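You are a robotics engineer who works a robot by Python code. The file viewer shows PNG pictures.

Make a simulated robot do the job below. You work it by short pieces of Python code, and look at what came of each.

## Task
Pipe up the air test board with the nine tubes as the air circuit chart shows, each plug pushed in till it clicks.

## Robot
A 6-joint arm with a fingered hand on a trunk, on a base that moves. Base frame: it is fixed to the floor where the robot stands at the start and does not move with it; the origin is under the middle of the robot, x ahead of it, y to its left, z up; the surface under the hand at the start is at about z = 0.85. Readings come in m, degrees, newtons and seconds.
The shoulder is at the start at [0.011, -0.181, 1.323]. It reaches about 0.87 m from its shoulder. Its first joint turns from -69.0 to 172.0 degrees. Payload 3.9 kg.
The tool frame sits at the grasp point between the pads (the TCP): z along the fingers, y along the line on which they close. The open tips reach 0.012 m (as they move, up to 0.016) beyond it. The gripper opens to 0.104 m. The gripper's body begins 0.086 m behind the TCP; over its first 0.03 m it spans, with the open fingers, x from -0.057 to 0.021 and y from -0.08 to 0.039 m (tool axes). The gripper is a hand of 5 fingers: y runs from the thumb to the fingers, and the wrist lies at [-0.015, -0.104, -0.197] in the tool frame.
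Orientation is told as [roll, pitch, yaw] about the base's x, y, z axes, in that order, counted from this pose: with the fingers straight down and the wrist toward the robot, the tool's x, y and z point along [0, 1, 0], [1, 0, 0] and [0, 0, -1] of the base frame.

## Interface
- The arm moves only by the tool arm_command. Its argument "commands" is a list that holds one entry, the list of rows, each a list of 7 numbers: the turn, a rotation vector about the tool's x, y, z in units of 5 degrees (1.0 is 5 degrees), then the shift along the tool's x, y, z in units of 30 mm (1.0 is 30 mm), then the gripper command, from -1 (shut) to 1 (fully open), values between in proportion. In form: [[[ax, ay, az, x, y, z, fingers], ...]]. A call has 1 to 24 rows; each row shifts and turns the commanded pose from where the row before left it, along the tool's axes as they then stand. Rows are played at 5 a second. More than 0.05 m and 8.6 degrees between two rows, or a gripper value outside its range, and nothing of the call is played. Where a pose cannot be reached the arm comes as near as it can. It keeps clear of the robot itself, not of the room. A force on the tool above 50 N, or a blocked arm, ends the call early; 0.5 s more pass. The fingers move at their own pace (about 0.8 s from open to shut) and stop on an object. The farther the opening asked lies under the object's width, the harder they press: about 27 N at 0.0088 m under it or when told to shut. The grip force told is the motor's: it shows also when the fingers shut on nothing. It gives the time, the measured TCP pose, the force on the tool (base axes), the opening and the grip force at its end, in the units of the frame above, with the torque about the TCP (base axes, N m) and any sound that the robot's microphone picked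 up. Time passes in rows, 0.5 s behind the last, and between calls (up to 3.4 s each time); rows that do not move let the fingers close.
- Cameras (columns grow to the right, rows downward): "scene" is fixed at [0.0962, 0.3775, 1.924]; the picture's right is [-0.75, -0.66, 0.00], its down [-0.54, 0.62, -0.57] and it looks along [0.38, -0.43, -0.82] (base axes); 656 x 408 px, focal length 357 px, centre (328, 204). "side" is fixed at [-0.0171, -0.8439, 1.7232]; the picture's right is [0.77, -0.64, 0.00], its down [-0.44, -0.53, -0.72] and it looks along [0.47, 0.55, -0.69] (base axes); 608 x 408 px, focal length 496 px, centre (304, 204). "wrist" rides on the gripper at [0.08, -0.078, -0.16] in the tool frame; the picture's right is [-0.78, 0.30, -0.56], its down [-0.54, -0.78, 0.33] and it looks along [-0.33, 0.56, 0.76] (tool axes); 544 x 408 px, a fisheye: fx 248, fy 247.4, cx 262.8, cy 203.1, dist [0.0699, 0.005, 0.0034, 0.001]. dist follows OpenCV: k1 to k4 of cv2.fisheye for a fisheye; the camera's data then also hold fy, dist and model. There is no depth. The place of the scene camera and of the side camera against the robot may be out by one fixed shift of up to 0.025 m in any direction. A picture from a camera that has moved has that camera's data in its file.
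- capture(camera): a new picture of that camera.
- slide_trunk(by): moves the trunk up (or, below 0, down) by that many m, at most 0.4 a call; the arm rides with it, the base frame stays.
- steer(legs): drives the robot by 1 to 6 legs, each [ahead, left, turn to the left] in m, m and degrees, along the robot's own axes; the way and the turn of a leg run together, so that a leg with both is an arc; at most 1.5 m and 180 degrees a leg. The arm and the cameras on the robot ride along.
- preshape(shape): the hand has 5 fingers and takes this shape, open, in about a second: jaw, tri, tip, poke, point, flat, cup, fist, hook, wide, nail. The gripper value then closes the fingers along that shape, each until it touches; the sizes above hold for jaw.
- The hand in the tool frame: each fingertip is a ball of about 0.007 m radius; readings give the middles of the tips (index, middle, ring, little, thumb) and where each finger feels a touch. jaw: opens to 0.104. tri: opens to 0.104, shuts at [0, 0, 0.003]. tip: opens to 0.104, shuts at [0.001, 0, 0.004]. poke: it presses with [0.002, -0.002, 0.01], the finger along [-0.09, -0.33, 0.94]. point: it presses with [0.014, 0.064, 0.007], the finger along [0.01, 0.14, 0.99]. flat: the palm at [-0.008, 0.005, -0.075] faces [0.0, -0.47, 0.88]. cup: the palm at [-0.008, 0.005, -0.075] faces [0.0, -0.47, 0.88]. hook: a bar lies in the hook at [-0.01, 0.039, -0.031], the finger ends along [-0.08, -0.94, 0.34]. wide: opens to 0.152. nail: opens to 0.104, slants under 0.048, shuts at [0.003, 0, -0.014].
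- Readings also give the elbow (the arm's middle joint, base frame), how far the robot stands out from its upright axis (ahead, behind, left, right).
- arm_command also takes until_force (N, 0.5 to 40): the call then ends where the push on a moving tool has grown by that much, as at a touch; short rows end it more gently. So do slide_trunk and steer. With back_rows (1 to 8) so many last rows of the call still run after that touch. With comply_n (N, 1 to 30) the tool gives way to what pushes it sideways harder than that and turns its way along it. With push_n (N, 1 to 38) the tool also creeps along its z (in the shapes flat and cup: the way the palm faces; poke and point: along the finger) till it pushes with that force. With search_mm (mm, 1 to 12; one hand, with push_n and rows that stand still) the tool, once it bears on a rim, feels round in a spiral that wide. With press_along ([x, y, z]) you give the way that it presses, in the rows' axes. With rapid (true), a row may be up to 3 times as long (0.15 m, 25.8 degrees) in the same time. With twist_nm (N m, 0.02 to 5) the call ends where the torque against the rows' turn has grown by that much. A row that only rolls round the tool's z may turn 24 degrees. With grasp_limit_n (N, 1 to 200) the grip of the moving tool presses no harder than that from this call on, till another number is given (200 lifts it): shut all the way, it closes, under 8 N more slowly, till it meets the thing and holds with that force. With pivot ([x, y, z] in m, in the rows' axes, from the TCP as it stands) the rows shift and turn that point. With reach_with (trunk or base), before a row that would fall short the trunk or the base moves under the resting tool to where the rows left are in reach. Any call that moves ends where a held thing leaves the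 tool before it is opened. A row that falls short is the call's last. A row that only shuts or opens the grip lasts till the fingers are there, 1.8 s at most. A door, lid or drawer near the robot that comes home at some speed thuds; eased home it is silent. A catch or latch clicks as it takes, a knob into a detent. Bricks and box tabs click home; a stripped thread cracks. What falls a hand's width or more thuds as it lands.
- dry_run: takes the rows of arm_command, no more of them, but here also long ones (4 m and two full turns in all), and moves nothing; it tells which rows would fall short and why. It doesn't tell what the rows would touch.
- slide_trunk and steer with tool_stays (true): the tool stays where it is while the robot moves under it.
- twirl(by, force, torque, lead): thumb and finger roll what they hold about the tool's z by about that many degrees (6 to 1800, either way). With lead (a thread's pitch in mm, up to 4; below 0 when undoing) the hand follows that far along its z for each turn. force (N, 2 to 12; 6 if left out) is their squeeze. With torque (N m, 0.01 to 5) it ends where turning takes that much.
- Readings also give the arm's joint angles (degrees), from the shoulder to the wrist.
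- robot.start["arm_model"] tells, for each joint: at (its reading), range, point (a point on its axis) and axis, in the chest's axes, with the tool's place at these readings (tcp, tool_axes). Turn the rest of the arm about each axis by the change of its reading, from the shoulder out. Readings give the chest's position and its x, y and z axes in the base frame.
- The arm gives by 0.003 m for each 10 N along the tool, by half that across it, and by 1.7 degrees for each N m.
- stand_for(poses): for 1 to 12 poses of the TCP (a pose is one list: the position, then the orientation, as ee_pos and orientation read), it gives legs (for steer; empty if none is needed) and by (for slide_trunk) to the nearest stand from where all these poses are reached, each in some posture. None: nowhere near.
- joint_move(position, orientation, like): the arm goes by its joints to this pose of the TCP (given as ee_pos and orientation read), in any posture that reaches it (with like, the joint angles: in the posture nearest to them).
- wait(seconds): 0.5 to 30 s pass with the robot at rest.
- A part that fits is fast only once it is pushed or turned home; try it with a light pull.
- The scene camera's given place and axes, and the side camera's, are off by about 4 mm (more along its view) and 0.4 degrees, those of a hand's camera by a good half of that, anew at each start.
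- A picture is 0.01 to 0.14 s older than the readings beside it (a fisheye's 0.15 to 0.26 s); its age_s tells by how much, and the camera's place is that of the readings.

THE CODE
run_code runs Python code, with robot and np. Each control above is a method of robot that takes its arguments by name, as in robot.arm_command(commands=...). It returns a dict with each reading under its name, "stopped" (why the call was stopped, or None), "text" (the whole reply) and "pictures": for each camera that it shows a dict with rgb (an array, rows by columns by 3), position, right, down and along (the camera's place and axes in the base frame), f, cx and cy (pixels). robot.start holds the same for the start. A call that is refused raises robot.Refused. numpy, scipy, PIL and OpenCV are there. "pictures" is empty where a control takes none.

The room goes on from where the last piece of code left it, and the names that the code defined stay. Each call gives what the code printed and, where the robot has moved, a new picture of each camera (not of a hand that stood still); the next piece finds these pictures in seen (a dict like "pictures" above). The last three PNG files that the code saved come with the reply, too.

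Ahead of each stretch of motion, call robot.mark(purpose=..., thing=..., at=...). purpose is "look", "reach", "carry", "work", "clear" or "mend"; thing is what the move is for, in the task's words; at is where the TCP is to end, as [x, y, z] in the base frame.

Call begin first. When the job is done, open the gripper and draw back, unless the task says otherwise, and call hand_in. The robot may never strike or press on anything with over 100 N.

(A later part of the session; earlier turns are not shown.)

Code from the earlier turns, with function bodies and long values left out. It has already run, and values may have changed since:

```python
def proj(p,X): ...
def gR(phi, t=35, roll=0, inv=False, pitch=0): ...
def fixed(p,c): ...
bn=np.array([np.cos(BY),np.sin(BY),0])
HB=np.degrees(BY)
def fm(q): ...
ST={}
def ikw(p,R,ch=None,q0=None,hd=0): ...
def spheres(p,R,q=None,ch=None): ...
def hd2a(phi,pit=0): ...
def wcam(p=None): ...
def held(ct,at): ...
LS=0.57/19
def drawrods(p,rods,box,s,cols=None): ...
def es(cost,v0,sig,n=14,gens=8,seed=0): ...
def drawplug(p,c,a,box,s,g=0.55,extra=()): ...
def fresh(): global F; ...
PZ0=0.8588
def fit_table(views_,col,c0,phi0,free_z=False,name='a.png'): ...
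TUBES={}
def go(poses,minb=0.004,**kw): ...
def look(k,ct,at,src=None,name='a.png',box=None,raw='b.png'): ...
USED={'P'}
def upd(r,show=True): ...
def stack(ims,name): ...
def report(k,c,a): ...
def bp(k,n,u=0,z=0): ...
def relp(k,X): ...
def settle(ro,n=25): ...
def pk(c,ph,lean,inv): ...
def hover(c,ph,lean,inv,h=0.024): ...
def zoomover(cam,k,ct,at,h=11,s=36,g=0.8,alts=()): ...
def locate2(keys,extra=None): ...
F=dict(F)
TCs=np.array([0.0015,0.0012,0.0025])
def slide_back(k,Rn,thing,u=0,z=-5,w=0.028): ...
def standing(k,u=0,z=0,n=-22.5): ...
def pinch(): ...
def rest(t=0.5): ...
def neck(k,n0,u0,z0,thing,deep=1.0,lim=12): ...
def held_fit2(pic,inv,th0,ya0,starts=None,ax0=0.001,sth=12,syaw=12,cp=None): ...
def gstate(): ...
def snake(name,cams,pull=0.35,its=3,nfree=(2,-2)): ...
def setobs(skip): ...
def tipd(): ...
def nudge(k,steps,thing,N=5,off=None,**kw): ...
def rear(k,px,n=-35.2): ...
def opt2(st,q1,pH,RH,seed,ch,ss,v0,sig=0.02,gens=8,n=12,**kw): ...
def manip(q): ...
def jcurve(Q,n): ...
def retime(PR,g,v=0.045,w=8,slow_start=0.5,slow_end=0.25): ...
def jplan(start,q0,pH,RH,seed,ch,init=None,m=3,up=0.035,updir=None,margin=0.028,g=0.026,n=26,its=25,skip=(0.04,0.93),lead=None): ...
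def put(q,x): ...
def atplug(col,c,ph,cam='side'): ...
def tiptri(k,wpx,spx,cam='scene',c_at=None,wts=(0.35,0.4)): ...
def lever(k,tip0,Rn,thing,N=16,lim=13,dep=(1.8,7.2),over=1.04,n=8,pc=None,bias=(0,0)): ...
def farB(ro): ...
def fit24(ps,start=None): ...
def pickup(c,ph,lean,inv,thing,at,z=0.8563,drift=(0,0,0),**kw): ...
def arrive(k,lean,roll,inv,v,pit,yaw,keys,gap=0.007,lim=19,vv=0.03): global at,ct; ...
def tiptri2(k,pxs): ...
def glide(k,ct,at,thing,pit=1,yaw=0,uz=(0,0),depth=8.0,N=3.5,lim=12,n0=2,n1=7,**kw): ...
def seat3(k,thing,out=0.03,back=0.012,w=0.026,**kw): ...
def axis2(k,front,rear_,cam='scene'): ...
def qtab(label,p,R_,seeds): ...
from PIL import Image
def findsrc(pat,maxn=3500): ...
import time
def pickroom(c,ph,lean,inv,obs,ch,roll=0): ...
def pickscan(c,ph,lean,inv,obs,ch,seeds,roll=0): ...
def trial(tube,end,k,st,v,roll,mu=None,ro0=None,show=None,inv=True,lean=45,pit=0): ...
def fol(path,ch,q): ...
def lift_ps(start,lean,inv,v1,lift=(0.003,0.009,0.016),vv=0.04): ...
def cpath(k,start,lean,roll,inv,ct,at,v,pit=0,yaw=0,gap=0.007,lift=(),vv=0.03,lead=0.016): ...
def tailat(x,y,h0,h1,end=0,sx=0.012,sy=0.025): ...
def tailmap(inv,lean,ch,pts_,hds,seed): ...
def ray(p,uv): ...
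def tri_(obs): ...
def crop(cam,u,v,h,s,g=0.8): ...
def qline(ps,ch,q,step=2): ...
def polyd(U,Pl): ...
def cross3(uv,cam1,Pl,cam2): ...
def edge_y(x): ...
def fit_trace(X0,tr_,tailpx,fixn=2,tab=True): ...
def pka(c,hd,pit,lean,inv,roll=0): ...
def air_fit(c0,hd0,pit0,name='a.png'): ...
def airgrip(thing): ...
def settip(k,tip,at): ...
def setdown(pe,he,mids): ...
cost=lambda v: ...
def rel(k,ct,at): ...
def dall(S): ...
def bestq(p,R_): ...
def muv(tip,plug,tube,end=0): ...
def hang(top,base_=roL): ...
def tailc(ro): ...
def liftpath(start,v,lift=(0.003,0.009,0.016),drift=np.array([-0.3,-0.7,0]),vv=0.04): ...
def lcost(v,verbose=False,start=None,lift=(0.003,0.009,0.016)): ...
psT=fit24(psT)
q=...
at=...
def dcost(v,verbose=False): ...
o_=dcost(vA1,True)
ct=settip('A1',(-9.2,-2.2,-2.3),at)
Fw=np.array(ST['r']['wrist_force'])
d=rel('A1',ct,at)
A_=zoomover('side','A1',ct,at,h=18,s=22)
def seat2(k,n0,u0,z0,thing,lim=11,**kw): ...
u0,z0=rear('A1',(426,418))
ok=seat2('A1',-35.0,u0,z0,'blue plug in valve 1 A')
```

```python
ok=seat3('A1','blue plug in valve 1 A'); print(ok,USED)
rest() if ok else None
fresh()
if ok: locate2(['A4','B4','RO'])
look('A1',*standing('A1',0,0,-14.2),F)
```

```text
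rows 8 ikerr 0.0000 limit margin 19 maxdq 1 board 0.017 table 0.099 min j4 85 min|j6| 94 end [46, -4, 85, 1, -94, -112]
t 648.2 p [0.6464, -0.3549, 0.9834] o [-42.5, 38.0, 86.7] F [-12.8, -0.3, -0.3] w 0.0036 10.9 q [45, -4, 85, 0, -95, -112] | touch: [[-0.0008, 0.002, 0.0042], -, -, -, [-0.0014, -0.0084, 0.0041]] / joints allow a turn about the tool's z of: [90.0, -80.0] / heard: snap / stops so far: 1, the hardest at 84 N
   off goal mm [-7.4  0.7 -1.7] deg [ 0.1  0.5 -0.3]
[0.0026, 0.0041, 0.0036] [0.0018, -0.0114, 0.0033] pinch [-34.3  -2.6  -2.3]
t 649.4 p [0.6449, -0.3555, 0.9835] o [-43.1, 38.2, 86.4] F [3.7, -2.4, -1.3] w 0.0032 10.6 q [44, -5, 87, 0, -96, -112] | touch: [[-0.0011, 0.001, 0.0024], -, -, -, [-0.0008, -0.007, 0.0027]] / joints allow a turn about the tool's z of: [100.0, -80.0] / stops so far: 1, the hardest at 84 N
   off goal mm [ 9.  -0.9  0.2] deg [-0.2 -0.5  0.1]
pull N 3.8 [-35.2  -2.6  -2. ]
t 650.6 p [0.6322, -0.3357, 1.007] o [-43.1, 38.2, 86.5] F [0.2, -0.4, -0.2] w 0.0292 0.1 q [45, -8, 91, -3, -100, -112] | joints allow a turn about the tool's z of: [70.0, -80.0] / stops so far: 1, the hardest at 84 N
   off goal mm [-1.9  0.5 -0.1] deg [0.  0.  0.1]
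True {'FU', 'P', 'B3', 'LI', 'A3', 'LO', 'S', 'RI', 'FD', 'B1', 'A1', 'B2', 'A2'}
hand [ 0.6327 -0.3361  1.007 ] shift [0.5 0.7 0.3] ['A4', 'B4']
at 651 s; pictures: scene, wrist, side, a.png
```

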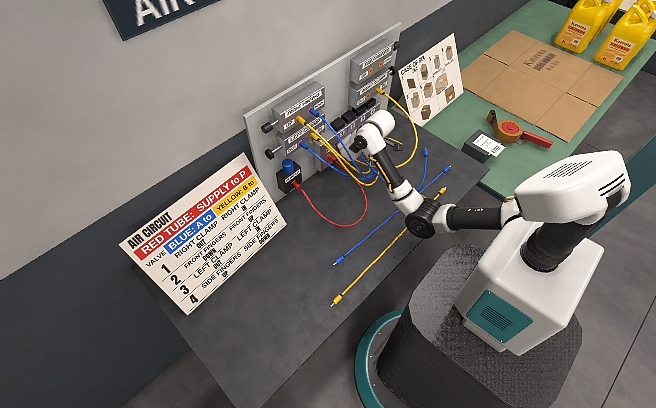

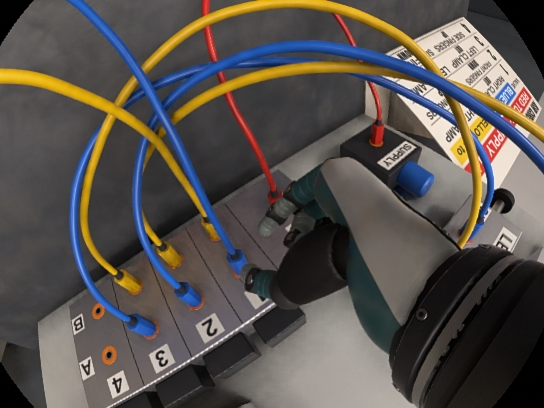

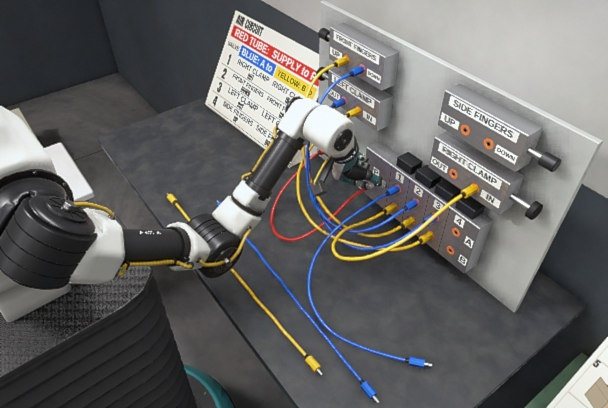

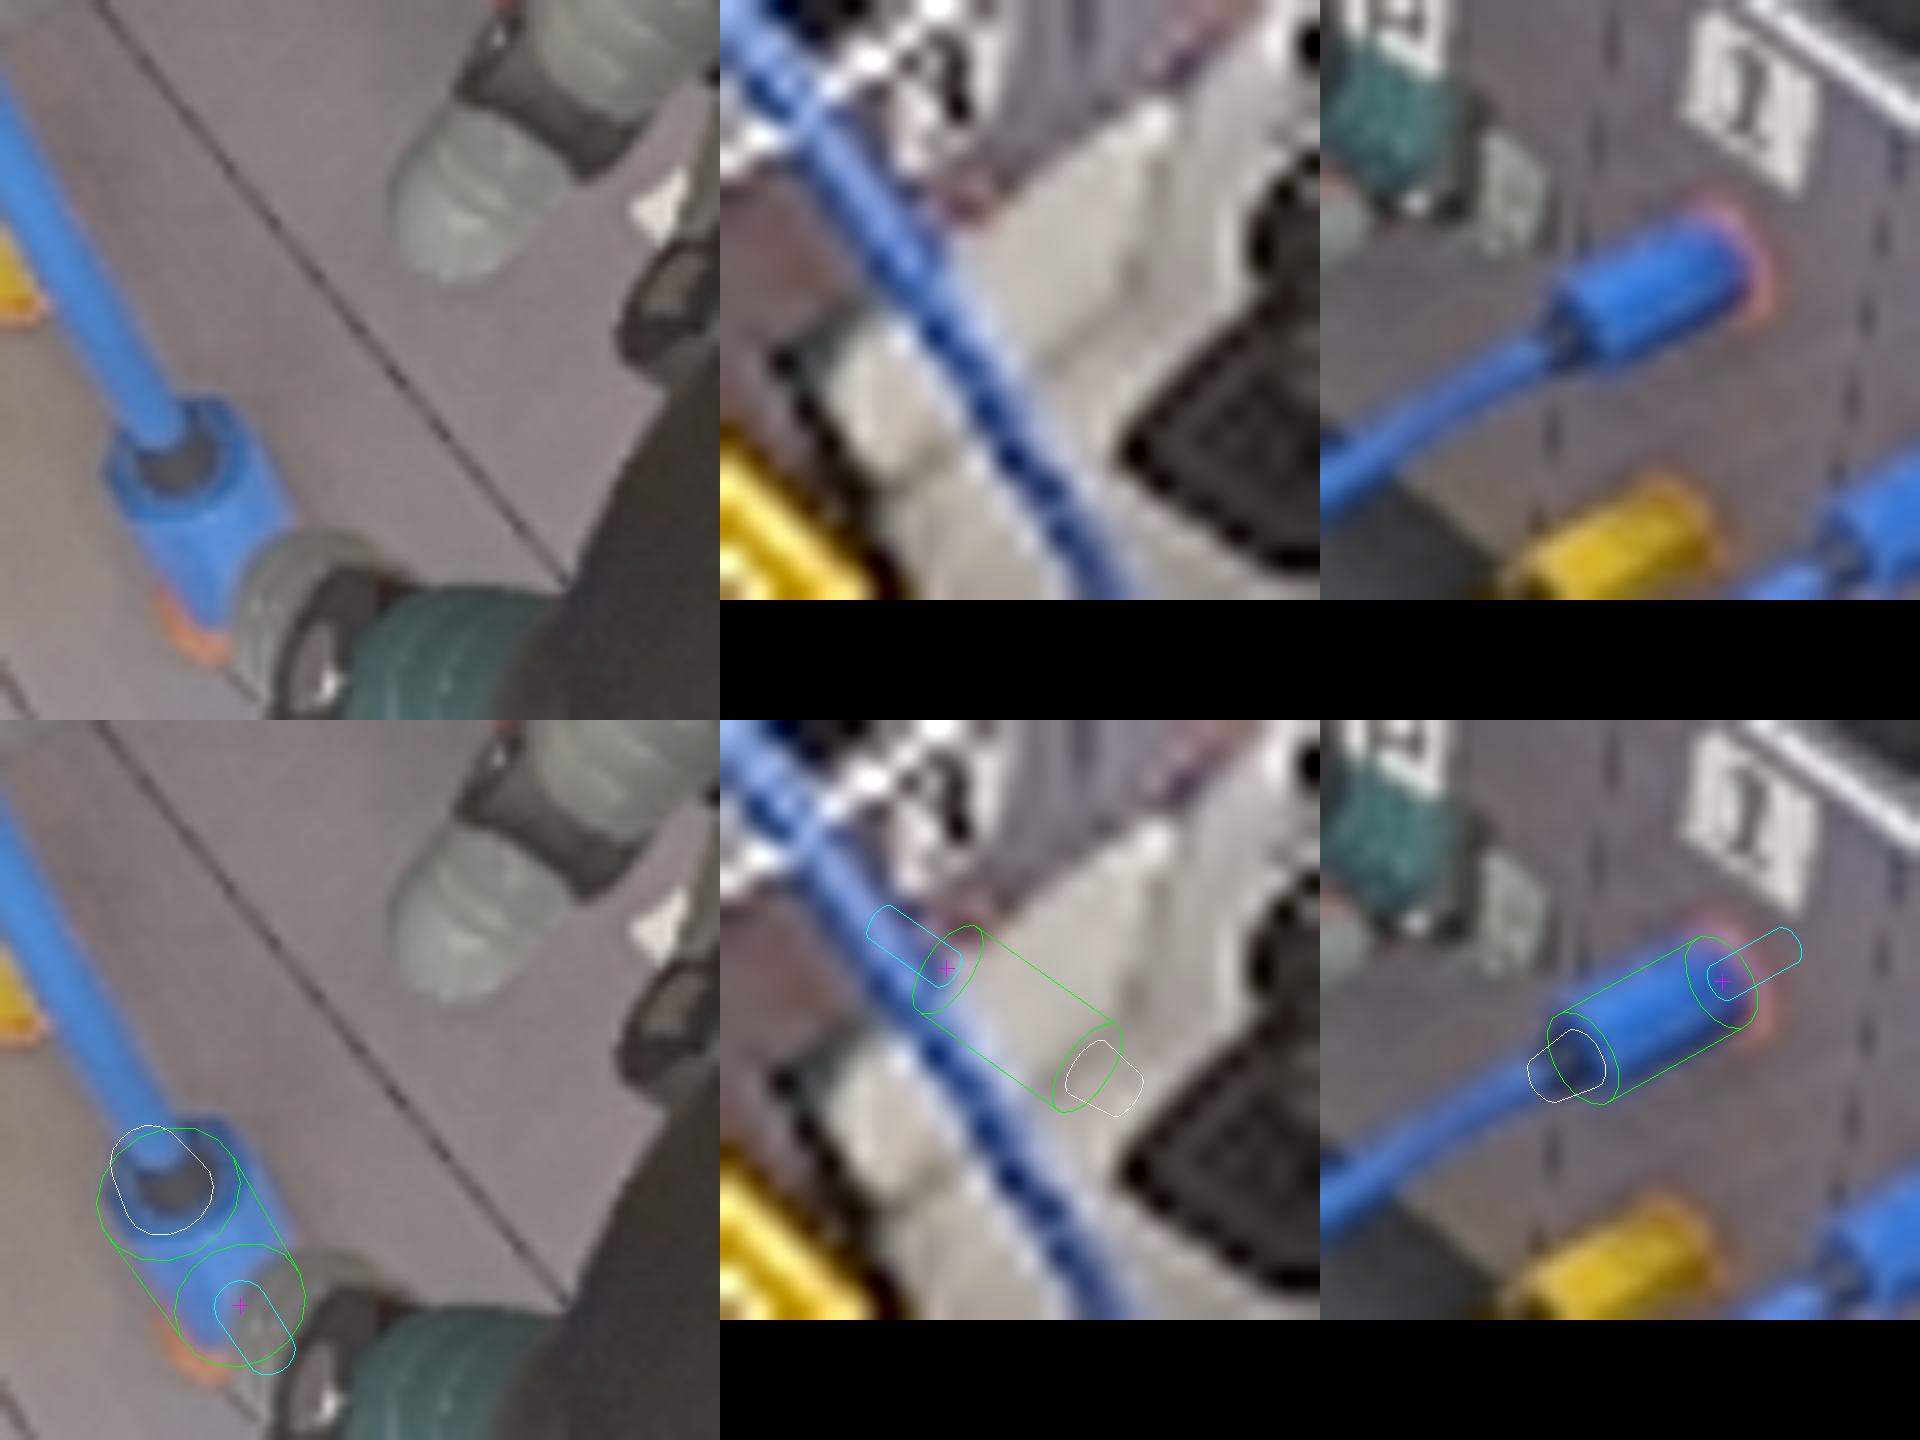

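```python
sc_,sd_=fixed(F['scene'],'scene'),fixed(F['side'],'side'); wc=wcam(F['wrist'])
d=ray(sd_,(417,361)); o=np.array(sd_['position']); c0=o+d*(PZ0-o[2])/d[2]; print(c0)
cT,phT=fit_table([sd_,sc_],'b',c0,-48,name='b.png'); cT1,phT1=fit_table([sd_],'b',cT,phT+2,name='c.png')
ro=o_[1].copy(); ro.mu=0.42; ro.r[0]=0.007; setobs('B1'); ro.hold(1,bp('A1',-13.9),bn); settle(ro,5)
fx=dict(ro.fix); c0=ro.X[1].copy(); aa=(ro.X[0]-ro.X[1])/LS
for s in np.linspace(0,1,10)[1:]:
    a=aa+(hd2a(phT)-aa)*s; ro.hold(0,c0+(cT-c0)*s,a/np.linalg.norm(a)); ro.step()
settle(ro,10); ro.fix=fx; TUBES['B1']=ro
TUBES['B1'].X=snake('B1',[sc_,sd_,wc]); print(TUBES['B1'].X.round(3),TUBES['B1'].fix.keys())
TUBES['Y1'].X=snake('Y1',[sc_,sd_,wc])
ims=[drawrods(sd_,[TUBES[k].X for k in ('Y1','B1','B4','Y4')],(250,158,500,408),3),drawrods(sc_,[TUBES[k].X for k in ('Y1','B1','B4','Y4')],(270,70,520,320),3)]
Image.fromarray(np.hstack(ims)).save('a.png')
```

```text
[ 0.4626 -0.6255  0.8588]
plug [ 0.4605 -0.626   0.8588] heading -53.2 [-2.1 -0.5 -5.2]
plug [ 0.4606 -0.6261  0.8588] heading -52.8 [ 0.1 -0.1 -1.6]
B1 max shift 8 mm
[[ 0.479 -0.65   0.859]
 [ 0.461 -0.626  0.859]
 [ 0.443 -0.601  0.859]
 [ 0.427 -0.576  0.857]
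 [ 0.412 -0.55   0.856]
 [ 0.399 -0.523  0.856]
 [ 0.389 -0.494  0.857]
 [ 0.384 -0.465  0.859]
 [ 0.385 -0.435  0.863]
 [ 0.393 -0.407  0.87 ]
 [ 0.407 -0.382  0.881]
 [ 0.425 -0.363  0.895]
 [ 0.447 -0.35   0.911]
 [ 0.471 -0.343  0.928]
 [ 0.496 -0.341  0.944]
 [ 0.523 -0.342  0.957]
 [ 0.55  -0.345  0.968]
 [ 0.579 -0.349  0.977]
 [ 0.608 -0.353  0.983]
 [ 0.637 -0.357  0.986]
 [ 0.667 -0.359  0.985]
 [ 0.697 -0.361  0.985]] dict_keys([21, 20])
Y1 max shift 9 mm
at 651 s; pictures: b.png, c.png, a.png
```

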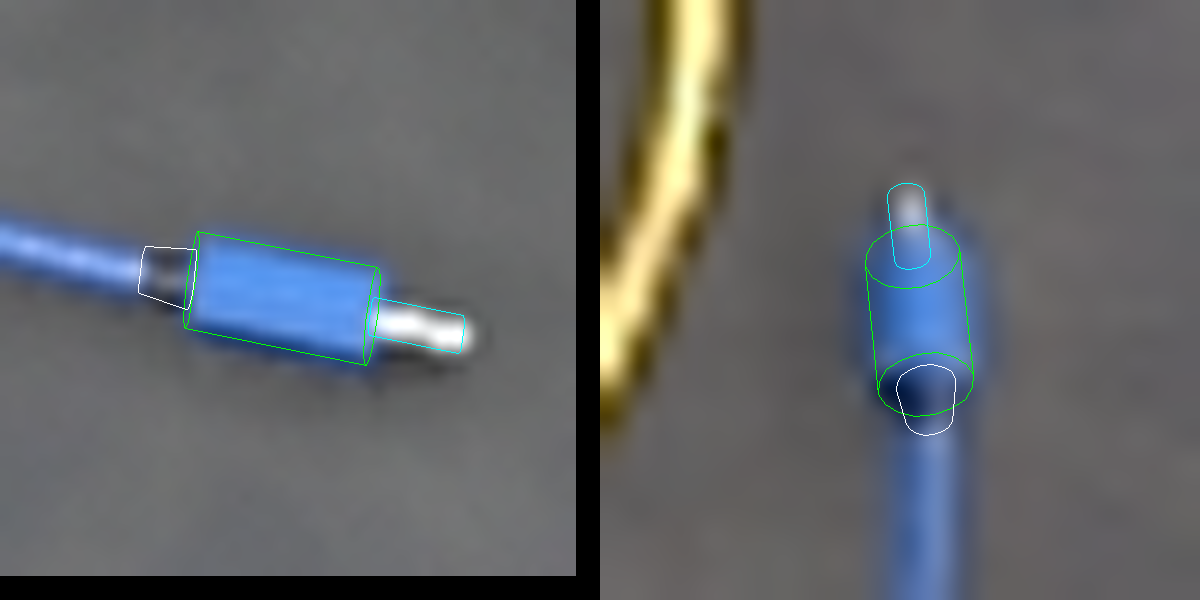

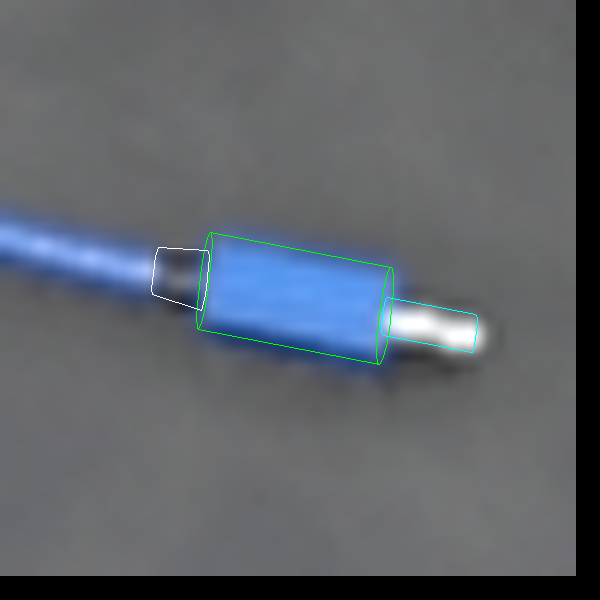

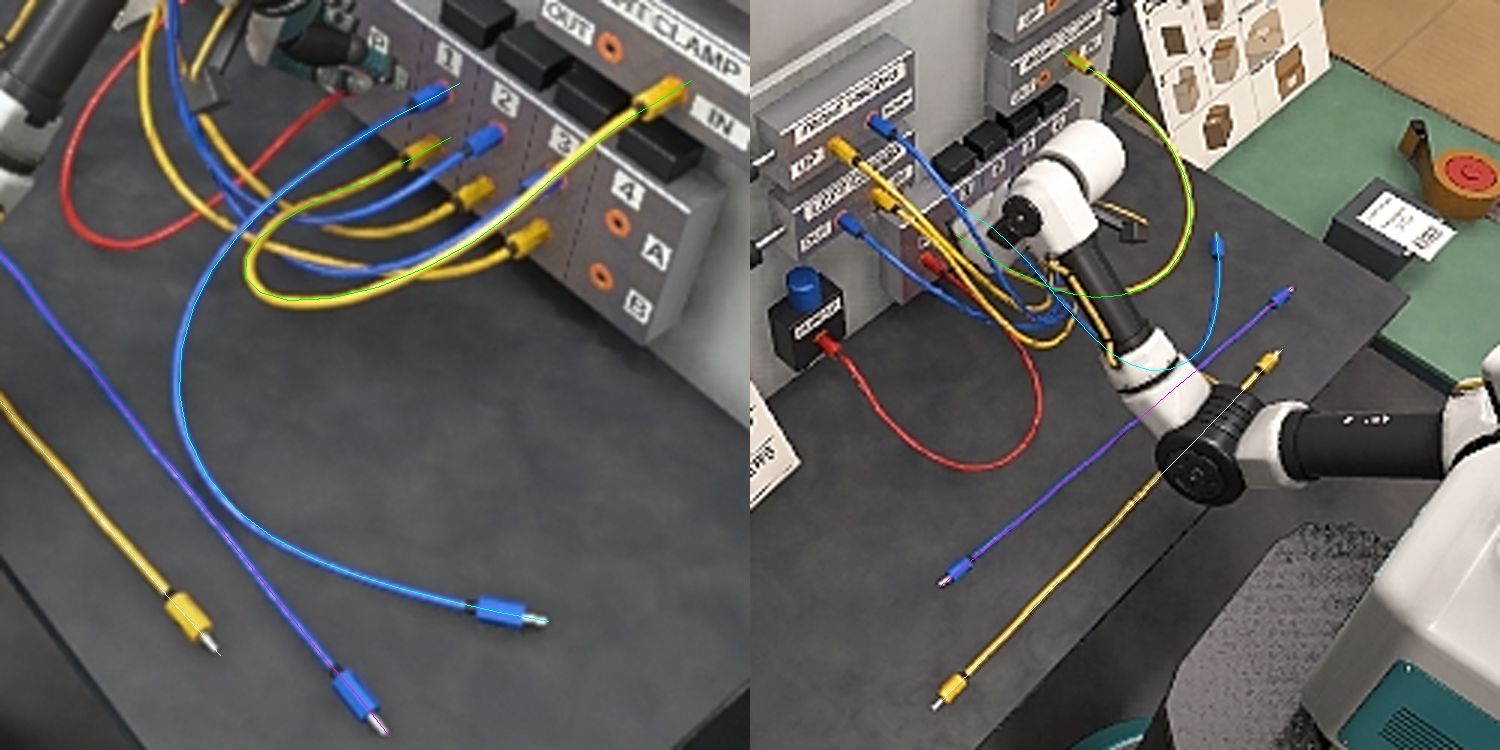

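```python
cT=np.array([0.4607,-0.6262,PZ0]); phT=-52.3; LN=47
st2=pk(cT,phT,LN,True); q2=bestq(*st2); print(fm(q2),manip(q2),dall(spheres(*st2,q2)))
LC=43
cost=lambda v: cc6('B1',0,'RO',st2,LC,True,ST['ch'],v,-85,pit=10,q0=q2,gap=0.012,cap=(15,40))
v0=[0.46,-0.64,0.92,-35,-25,14, 0.49,-0.60,1.10,-15,-75,36, 0.575,-0.51,1.155,0,-90,24]
t_=time.time(); print(cost(v0))
best=es(cost,v0,[0.015,0.015,0.015,7,8,5]*3,n=12,gens=12); print(best[0],best[1].round(3).tolist(),time.time()-t_)
vRO=best[1].copy(); out_=cc6('B1',0,'RO',st2,LC,True,ST['ch'],vRO,-85,pit=10,q0=q2,gap=0.012,cap=(15,40),verbose=True)
qline(out_[0],ST['ch'],q2)
```

```text
[-17, 56, 104, 18, -27, -19] 0.16512227102118818 Y1 117
25.90459940001342
10.284566970860466 [0.462, -0.645, 0.893, -19.538, -37.624, 16.871, 0.517, -0.642, 1.127, -13.841, -69.136, 40.752, 0.566, -0.529, 1.167, 13.848, -95.359, 28.486] 80.31788539886475
cost 10.28 len 0.48 pen 0.00 hook 0.82 (up 0.045 hard 0.21) hand 0.03
 pivot [2, 8, 13, 11, 8, 6, 4, 5, 4, 3, 2, 2, 2, 1, 0, -1, -2, -3, -2, 1, 6, 12, 14, 15] 
 other [-3, -2, 0, -4, -8, -11, -15, -19, -23, -25, -25, -24, -23, -22, -22, -22, -21, -21, -21, -20, -19, -14, -11, -10] far end [ 0.667 -0.359  0.985 -3.684]
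 twist [3, 5, 7, 5, 2, 1, 1, 2, 5, 8, 11, 15, 18, 21, 24, 26, 29, 32, 34, 35, 34, 36, 38, 37]
 hand-tube [105, 101, 96, 91, 83, 74, 60, 47, 34, 25, 15, 12, 13, 12, 8, 9, 16, 24, 40, 29, 19] 
 plug-tube [204, 203, 201, 196, 190, 179, 163, 147, 132, 120, 110, 101, 91, 79, 64, 50, 38, 28, 28, 36, 39] 
 tip [206, 204, 203, 202, 200, 198, 196, 193, 189, 183, 177, 170, 152, 139, 129, 120, 106, 88, 71, 56, 40, 32, 20, 9] 
 own tube [50, 48, 45, 43, 42, 41, 40, 40, 40, 41, 41, 41, 41, 41, 41, 41, 43, 46, 50, 52, 53] [('Y2', 14, [-0.01, -0.01, 0.04]), ('B2', 14, [-0.0, -0.0, 0.01]), ('B3', 15, [-0.01, -0.01, 0.02]), ('Y3', 15, [-0.0, -0.0, 0.0]), ('Y1', 7, [-0.07, -0.01, 0.06]), ('Y1', 15, [-0.0, 0.02, -0.0])]
rows 24 err 0.0000 margin 19 maxdq 11 board 0.029 table 0.011 plugs 0.046 j2 -4 j4 86 end [45, -4, 86, -38, -82, -134] {'B3': (19, 23), 'Y1': (7, 17)}
0 [ 0.46 -0.62  0.86] [-18, 57, 105, 18, -27, -18] e0.000 m0.16
2 [ 0.46 -0.62  0.88] [-19, 61, 106, 16, -27, -13] e0.000 m0.13
4 [ 0.46 -0.63  0.88] [-19, 61, 107, 19, -30, -26] e0.000 m0.13
6 [ 0.46 -0.64  0.9 ] [-18, 62, 109, 19, -35, -40] e0.000 m0.13
8 [ 0.47 -0.64  0.93] [-16, 61, 111, 15, -42, -51] e0.000 m0.12
10 [ 0.48 -0.64  0.98] [-10, 58, 114, 8, -51, -62] e0.000 m0.13
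12 [ 0.5  -0.64  1.04] [-1, 51, 116, 1, -59, -73] e0.000 m0.17
14 [ 0.51 -0.63  1.1 ] [10, 41, 115, -6, -64, -88] e0.000 m0.23
16 [ 0.54 -0.6   1.14] [19, 30, 115, -13, -66, -108] e0.000 m0.31
18 [ 0.56 -0.55  1.15] [26, 17, 114, -18, -70, -130] e0.000 m0.37
20 [ 0.59 -0.5   1.14] [35, 3, 105, -30, -77, -140] e0.000 m0.41
22 [ 0.62 -0.48  1.11] [43, -3, 90, -38, -82, -136] e0.000 m0.43
at 651 s; pictures: a.png
```

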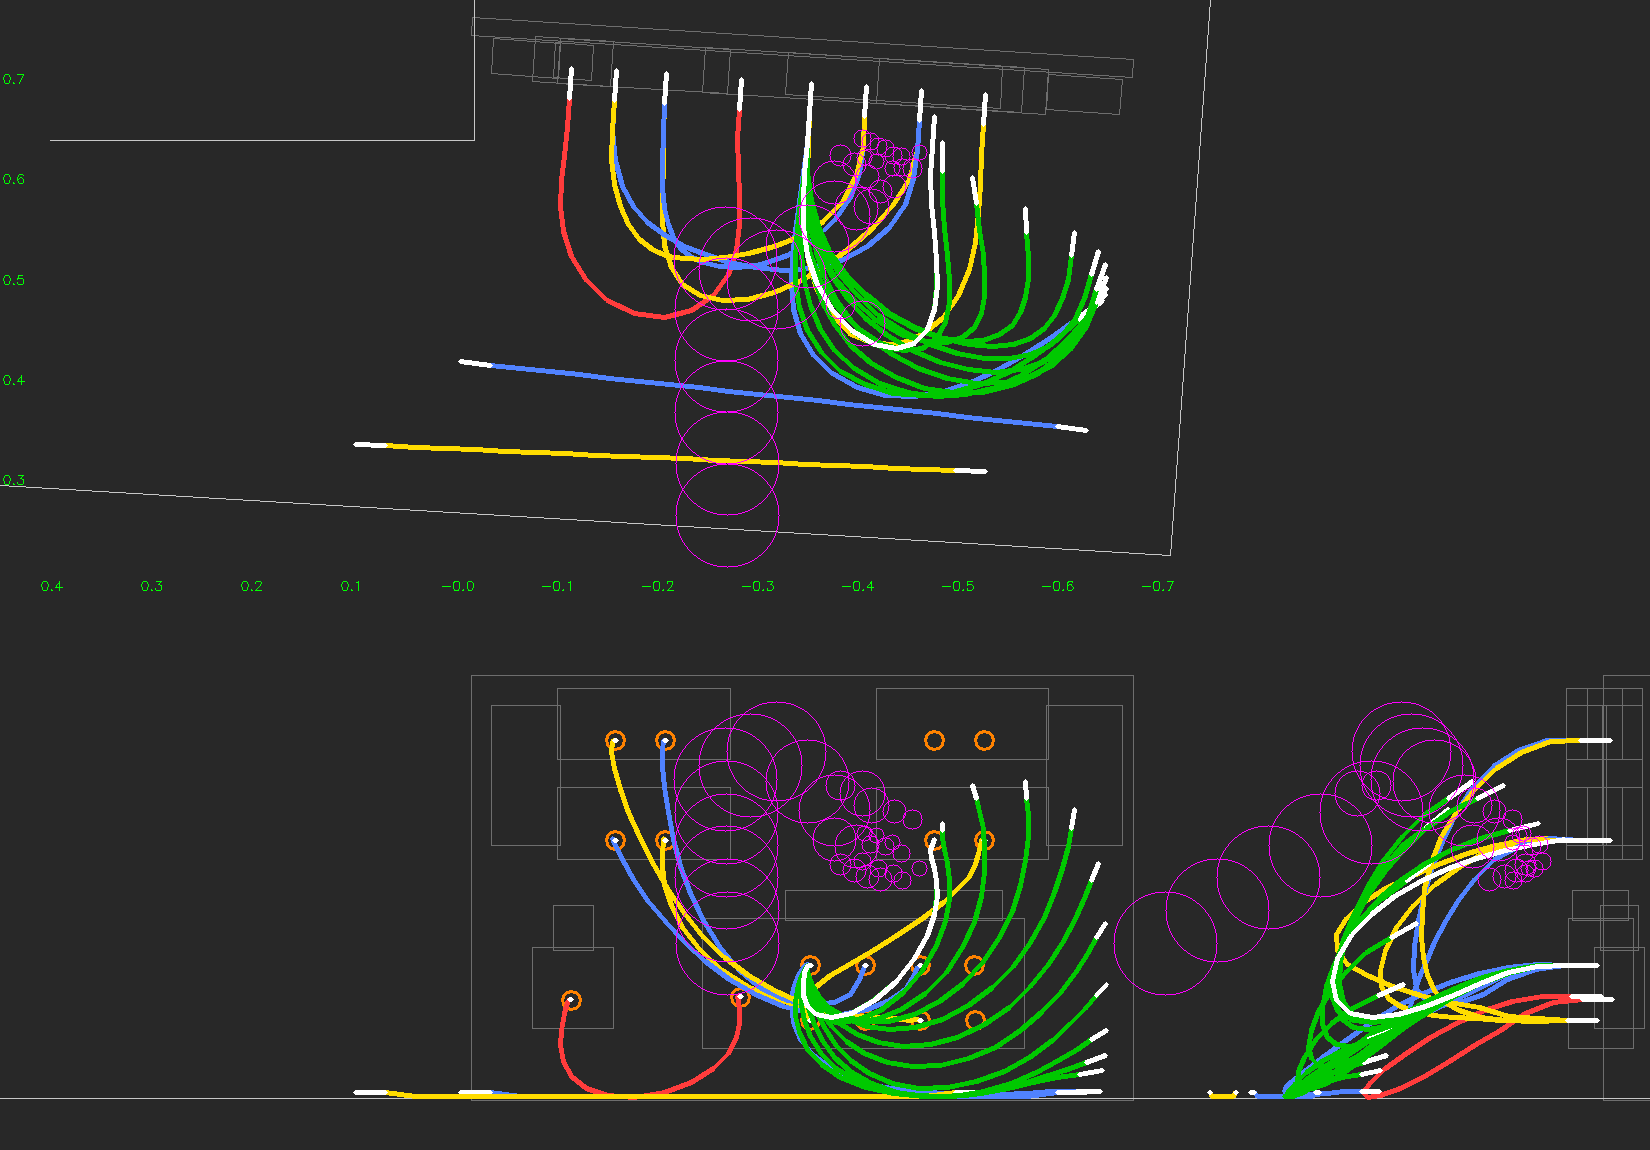

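```python
v0=[0.462,-0.645,0.90,-22,-36,17, 0.475,-0.61,1.15,-14,-68,48, 0.535,-0.495,1.21,8,-88,42]
t_=time.time(); print(cost(v0))
best=es(cost,v0,[0.012,0.012,0.012,6,7,4]+[0.018,0.018,0.018,7,8,5]*2,n=12,gens=12,seed=1); print(best[0],best[1].round(3).tolist(),time.time()-t_)
vRO2=best[1].copy(); out_=cc6('B1',0,'RO',st2,LC,True,ST['ch'],vRO2,-85,pit=10,q0=q2,gap=0.012,cap=(15,40),verbose=True)
qline(out_[0],ST['ch'],q2,step=3)
```

```text
84.06828751476726
9.710453347350398 [0.485, -0.632, 0.904, -22.661, -29.805, 26.466, 0.436, -0.595, 1.108, -23.265, -64.309, 56.98, 0.512, -0.493, 1.146, 10.817, -92.811, 43.705] 98.67868304252625
cost 9.71 len 0.49 pen 0.00 hook 0.03 (up 0.009 hard 0.23) hand 0.07
 pivot [2, 8, 13, 10, 7, 5, 3, 4, 4, 6, 5, 4, 3, 2, 2, 2, 2, 3, 5, 8, 11, 13, 14, 15] 
 other [-3, -2, 0, -2, -5, -7, -10, -12, -14, -16, -16, -14, -13, -12, -11, -10, -9, -9, -10, -12, -11, -11, -10, -10] far end [ 0.667 -0.359  0.985 -3.684]
 twist [3, 5, 7, 5, 3, 2, 3, 4, 8, 14, 20, 25, 30, 34, 38, 41, 43, 44, 43, 41, 40, 39, 38, 36]
 hand-tube [103, 96, 89, 80, 70, 58, 45, 28, 13, 8, 10, 11, 7, 13, 26, 35, 39, 43, 45, 27, 19] 
 plug-tube [202, 198, 192, 184, 172, 156, 136, 116, 102, 91, 82, 73, 62, 51, 45, 42, 38, 35, 35, 38, 39] 
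 tip [206, 204, 203, 199, 194, 189, 186, 184, 184, 186, 191, 188, 181, 174, 165, 150, 131, 112, 90, 69, 51, 40, 21, 9] 
 own tube [51, 48, 46, 44, 43, 43, 44, 44, 44, 45, 45, 45, 46, 46, 47, 48, 49, 51, 52, 52, 53] [('Y2', 14, [-0.01, -0.01, 0.04]), ('B2', 14, [-0.0, -0.0, 0.01]), ('B3', 15, [-0.01, -0.01, 0.02]), ('Y3', 15, [-0.0, -0.0, 0.0]), ('Y1', 7, [-0.07, -0.01, 0.06]), ('Y1', 15, [-0.0, 0.02, -0.0])]
rows 24 err 0.0000 margin 19 maxdq 15 board 0.029 table 0.011 plugs 0.055 j2 -4 j4 86 end [45, -4, 86, -38, -82, -134] {'B3': (19, 23), 'Y1': (7, 15)}
0 [ 0.46 -0.62  0.86] [-18, 57, 105, 18, -27, -18] e0.000 m0.16
3 [ 0.46 -0.63  0.88] [-19, 59, 106, 15, -28, -18] e0.000 m0.13
6 [ 0.47 -0.63  0.91] [-17, 56, 108, 6, -31, -34] e0.000 m0.14
9 [ 0.47 -0.62  0.97] [-17, 54, 114, -14, -41, -40] e0.000 m0.12
12 [ 0.45 -0.6   1.06] [-10, 42, 120, -30, -55, -55] e0.000 m0.18
15 [ 0.47 -0.55  1.12] [3, 22, 123, -39, -54, -88] e0.000 m0.27
18 [ 0.53 -0.5   1.13] [20, 3, 118, -32, -62, -128] e0.000 m0.36
21 [ 0.6  -0.48  1.11] [38, -3, 97, -37, -79, -136] e0.000 m0.43
at 651 s; pictures: a.png
```

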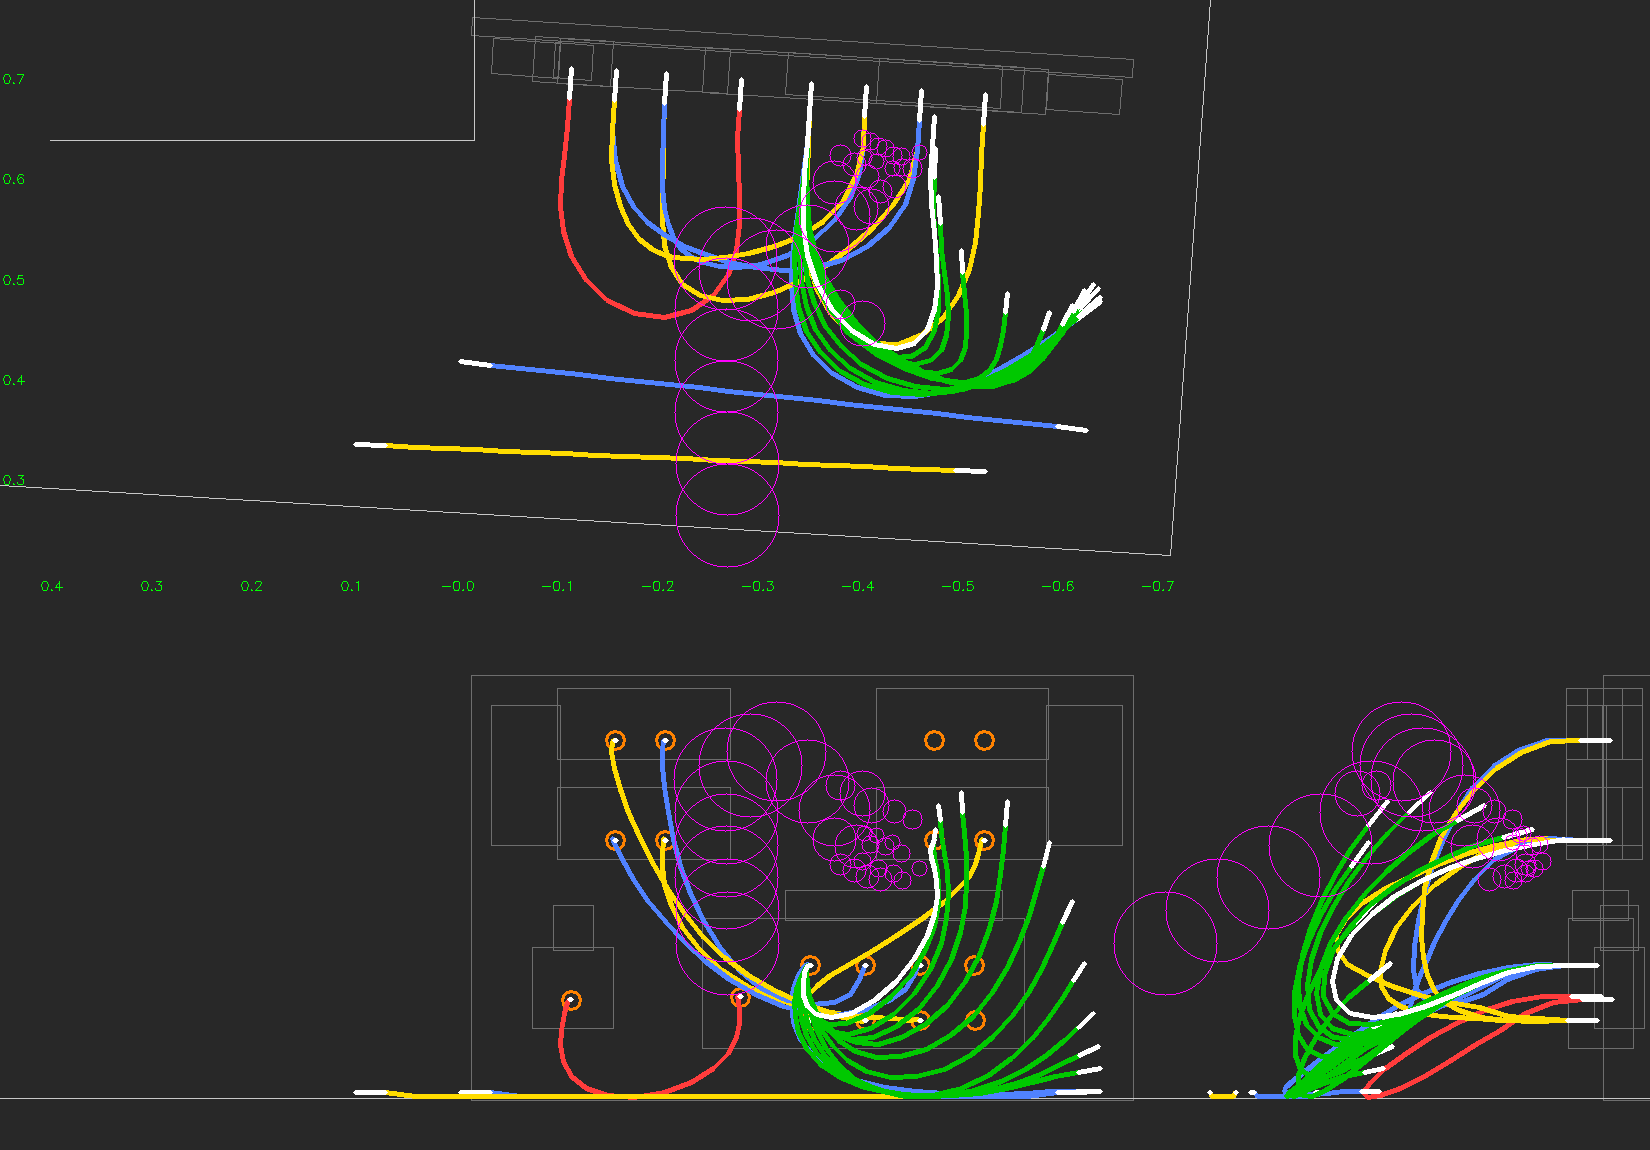

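```python
LN=48
pH,RH=hover(cT,phT,LN,True); qe=bestq(pH,RH); print(fm(qe),manip(qe))
psT=jplan((ST['p'],ST['R']),ST['q'],pH,RH,qe,ST['ch'],m=3,init=[0.57,-0.40,1.10, 0.48,-0.56,1.13, 0.44,-0.64,1.0],up=0.035,margin=0.025,lead=np.array([-0.012,0.0,0.025]))
psT=fit24(psT); print(len(psT))
q=ST['q'].copy(); o=[]
for p,R_,g in psT:
    q,e=ikw(p,R_,ST['ch'],q); o.append(dall(spheres(p,R_,q))+' m%.2f'%manip(q))
print(o)
```

```text
[-22, 63, 106, 12, -26, -6] 0.0975249228164391
Traceback (most recent call last):
  File "code469", line 3, in <module>
    psT=jplan((ST['p'],ST['R']),ST['q'],pH,RH,qe,ST['ch'],m=3,init=[0.57,-0.40,1.10, 0.48,-0.56,1.13, 0.44,-0.64,1.0],up=0.035,margin=0.025,lead=np.array([-0.012,0.0,0.025]))
  File "code314", line 14, in jplan
    qa=ikw(start[0],start[1],ch,q0)[0]; qe,e=ikw(pH,RH,ch,seed); qu,e2=ikw(pH+(Zv if updir is None else updir)*up,RH,ch,qe); assert max(e,e2)<2e-3,(e,e2)
                                                                                                                                    ^^^^^^^^^^^^^^
AssertionError: (np.float64(8.05347869051511e-06), np.float64(0.007324340161723819))
at 651 s; pictures: none, as the robot has not moved
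```

```python
for le in (42,45,48):
  for dh in (-6,0,6):
    o=[]
    for d in ([0,0,0],[0,0,0.02],[0.01,0,0.02],[0.02,0,0.04],[0.04,0,0.07],[0.02,0.02,0.05],[0.02,-0.02,0.05]):
        p,R_=pk(cT,phT+dh,le,True); q,e=ikw(p+d,R_,ST['ch'],q2); o.append('%.2f'%manip(q) if e<1e-3 else ' -- ')
    print(le,dh,o)
```

```text
42 -6 ['0.20', '0.15', '0.19', '0.18', '0.20', '0.18', '0.14']
42 0 ['0.17', '0.11', '0.15', '0.15', '0.17', '0.14', '0.10']
42 6 ['0.14', '0.07', '0.12', '0.11', '0.14', '0.10', '0.06']
45 -6 ['0.20', '0.16', '0.20', '0.19', '0.20', '0.19', '0.15']
45 0 ['0.17', '0.11', '0.16', '0.15', '0.16', '0.14', '0.10']
45 6 ['0.13', '0.07', '0.12', '0.11', '0.13', '0.10', '0.06']
48 -6 ['0.21', '0.16', '0.20', '0.19', '0.21', '0.20', '0.15']
48 0 ['0.16', '0.12', '0.16', '0.15', '0.17', '0.15', '0.10']
48 6 ['0.13', '0.07', '0.12', '0.11', '0.13', '0.10', '0.06']
at 651 s; pictures: none, as the robot has not moved
```

```python
LN=47; phG=-56.0
pH,RH=hover(cT,phG,LN,True,h=0.021); pH=pH+[0.005,0,0]; qe=bestq(pH,RH); print(fm(qe),manip(qe))
ud=np.array([0.5,-0.1,0.86]); ud/=np.linalg.norm(ud)
psT=jplan((ST['p'],ST['R']),ST['q'],pH,RH,qe,ST['ch'],m=3,init=[0.58,-0.40,1.12, 0.54,-0.57,1.17, 0.51,-0.66,1.02],up=0.04,updir=ud,margin=0.025,lead=np.array([-0.012,0.0,0.025]))
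psT=fit24(psT); print(len(psT))
q=ST['q'].copy(); o=[]
for p,R_,g in psT:
    q,e=ikw(p,R_,ST['ch'],q); o.append(dall(spheres(p,R_,q))+' m%.2f'%manip(q))
print(o)
```

```text
[-16, 57, 107, 15, -33, -13] 0.154887616589995
cost 5.45 len 0.58 min manip 0.155
rows 15 err 0.0000 margin 13 maxdq 10 board 0.054 table 0.031 plugs 0.046 j2 -6 j4 95 end [-16, 57, 107, 15, -33, -13] {}
0 [ 0.622 -0.35   1.032] [45, -6, 95, -2, -102, -109] {'B1': 38}
2 [ 0.602 -0.406  1.073] [43, 1, 105, 0, -101, -97] {}
4 [ 0.579 -0.475  1.112] [41, 14, 112, 7, -98, -81] {}
6 [ 0.552 -0.556  1.132] [38, 32, 114, 19, -94, -63] {'Y1': 24}
8 [ 0.525 -0.624  1.09 ] [25, 44, 113, 18, -81, -48] {'Y1': 24}
10 [ 0.508 -0.643  1.007] [6, 50, 111, 12, -61, -35] {'Y1': 37}
12 [ 0.486 -0.632  0.924] [-9, 57, 108, 17, -41, -19] {}
14 [ 0.464 -0.624  0.883] [-16, 57, 107, 15, -33, -13] {'B1': 29}
15
['Y2 52 m0.44', 'B3 75 m0.41', 'B3 86 m0.39', 'Y1 74 m0.36', 'Y1 50 m0.33', 'Y1 34 m0.30', 'Y1 24 m0.26', 'Y1 30 m0.23', 'Y1 24 m0.22', 'Y1 31 m0.21', 'Y1 37 m0.20', 'Y1 54 m0.19', 'Y1 73 m0.17', 'Y1 90 m0.16', 'Y1 100 m0.15']
at 651 s; pictures: none, as the robot has not moved
```

```python
robot.mark(purpose='reach',thing='blue tube other plug',at=[float(x) for x in pH])
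r=go(psT)
if r:
    cW,phW,X_=atplug('b',cT,phT,'side'); print(X_)
```

```text
rows 15 ikerr 0.0000 limit margin 13 maxdq 10 board 0.054 table 0.031 min j4 95 min|j6| 33 end [-16, 57, 107, 15, -33, -13]
t 655.2 p [0.4665, -0.6256, 0.8814] o [-46.7, -0.1, 34.0] F [0.3, 0.2, 0.4] w 0.0294 0.1 q [-14, 56, 107, 16, -35, -15] | joints allow a turn about the tool's z of: [210.0, -130.0] / stops so far: 1, the hardest at 84 N
   off goal mm [ 2.  -1.2 -1.2] deg [0.3 0.1 0. ]
plug [ 0.456  -0.6233  0.8588] heading -54.3 [-4.7  2.9 -2. ]
refined [ 0.4577 -0.625   0.8588] heading -54.2 [ 1.7 -1.7  0.1  1.   2.2  0. ] cost 0.11
tri [ 0.4605 -0.6266  0.8577] [0.2, 0.9]
[ 0.4605 -0.6266  0.8577]
at 656 s; pictures: scene, wrist, side, b.png, a.png
```

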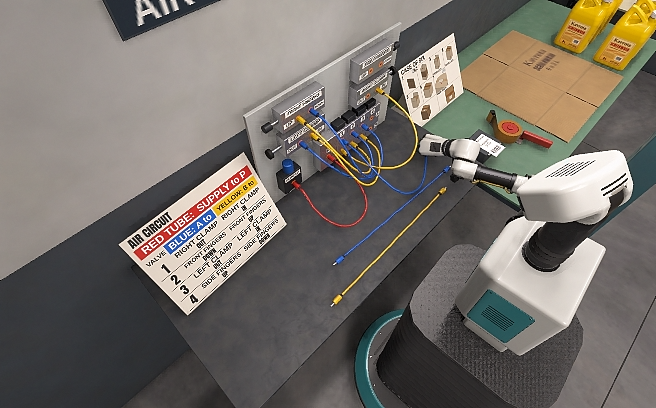

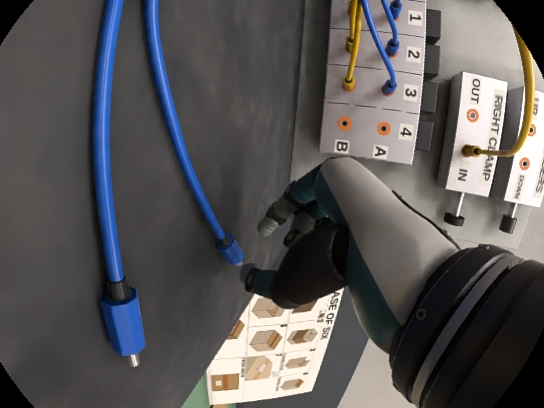

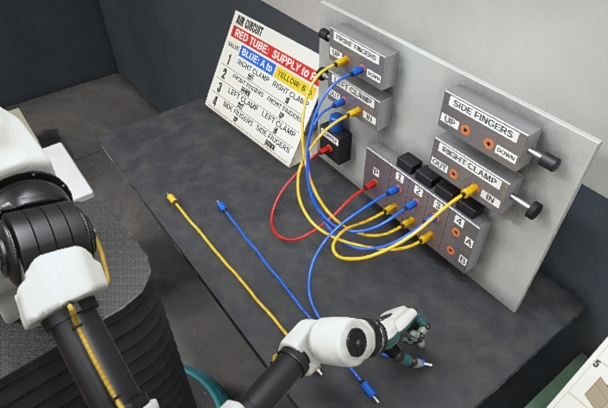

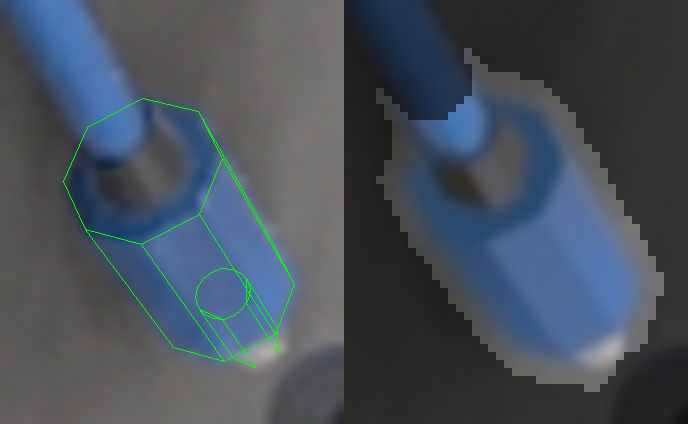

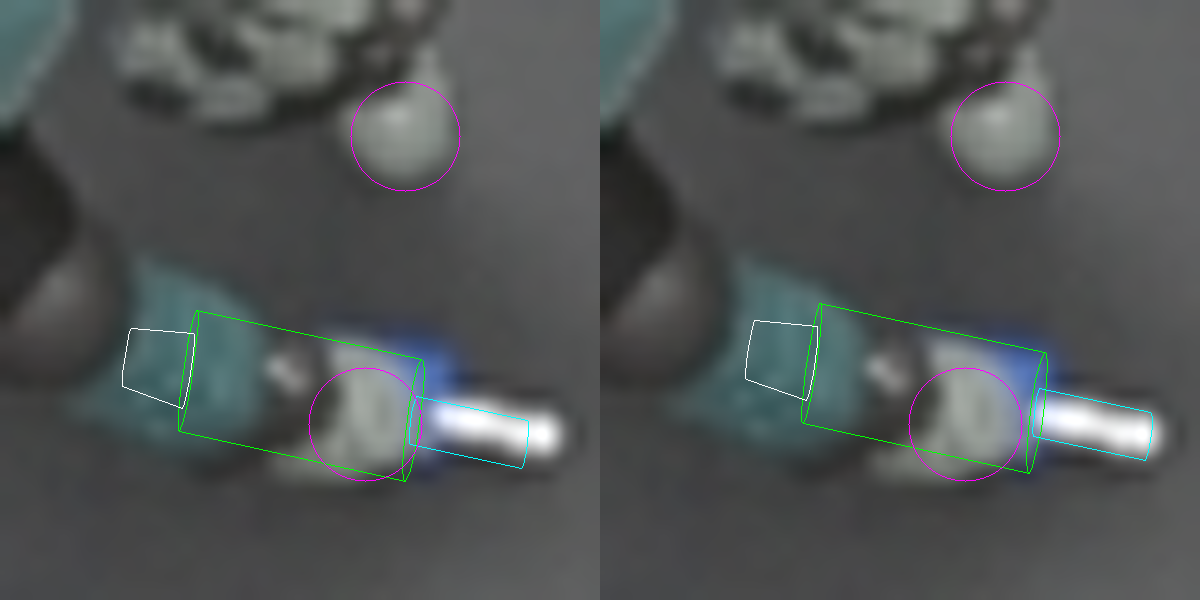

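```python
cT=np.array([0.4609,-0.6266,PZ0])
ok=pickup(cT,-55.5,LN,True,'blue tube other plug',out_[0][-1][0],z=0.8558,drift=(0.5,-0.1,0))
print(ok)
if ok:
    fresh(); (ct,at),im=held_fit2(F['wrist'],True,LN-4,0,cp=pinch()); stack([im],'b.png'); print(ct*1000,at)
    sd_=fixed(F['side'],'side'); u,v=proj(sd_,ST['p'])[0]; box=(int(u)-26,int(v)-26,int(u)+26,int(v)+26)
    Image.fromarray(drawplug(sd_,*held(ct,at),box,14,0.8)).save('a.png')
```

```text
rows 7 ikerr 0.0000 limit margin 37 maxdq 3 board 0.183 table 0.007 min j4 105 min|j6| 32 end [-15, 53, 105, 15, -32, -18]
t 658.0 p [0.4593, -0.6228, 0.859] o [-47.3, -0.4, 34.6] F [-0.2, 1.2, 3.9] w 0.0181 8.9 q [-15, 52, 105, 14, -32, -17] | mean force: [0.24, 0.46, 3.44] / touch: [[0.0017, 0.0095, 0.0061], -, -, -, [-0.0005, -0.0069, 0.0022]] / joints allow a turn about the tool's z of: [200.0, -130.0] / stops so far: 1, the hardest at 84 N
   off goal mm [0.6 1.4 0.4] deg [-0.  -0.5  0.1]
tips [0.0009, 0.0124, 0.0032] [0.0001, -0.0119, 0.0002]
t 658.0 w 18.1 g 8.9 tips 24.3 [ 0.9 12.4  3.2] [  0.1 -11.9   0.2] [[0.0017, 0.0095, 0.0061], -, -, -, [-0.0005, -0.0069, 0.0022]]
t 659.5 p [0.4658, -0.6264, 0.876] o [-47.2, 0.2, 34.4] F [-0.2, -0.8, 0.5] w 0.0147 4.3 q [-14, 55, 107, 16, -34, -16] | touch: [[0.0011, 0.0071, 0.0045], -, -, -, [0.0003, -0.0068, 0.0026]] / joints allow a turn about the tool's z of: [210.0, -130.0] / stops so far: 1, the hardest at 84 N
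   off goal mm [ 0.  -2.3  1. ] deg [-0.3  0.6 -0.2]
t 659.5 w 14.7 g 4.3 tips 26.4 [ 1.3 12.4  4.2] [  0.  -14.    1.7] [[0.0011, 0.0071, 0.0045], -, -, -, [0.0003, -0.0068, 0.0026]]
True
held [ 0.2  0.3  3.7 40.5 -0.5 -2.1] cost 0.181 [(1.0, 40.5, -1.2), (1.0, 40.6, -0.0), (1.01, 40.3, -0.7), (1.01, 40.7, -0.0)]
[0.1808 0.3384 3.7336] [-0.7601 -0.0087  0.6497]
at 659 s; pictures: scene, wrist, side, b.png, a.png
```

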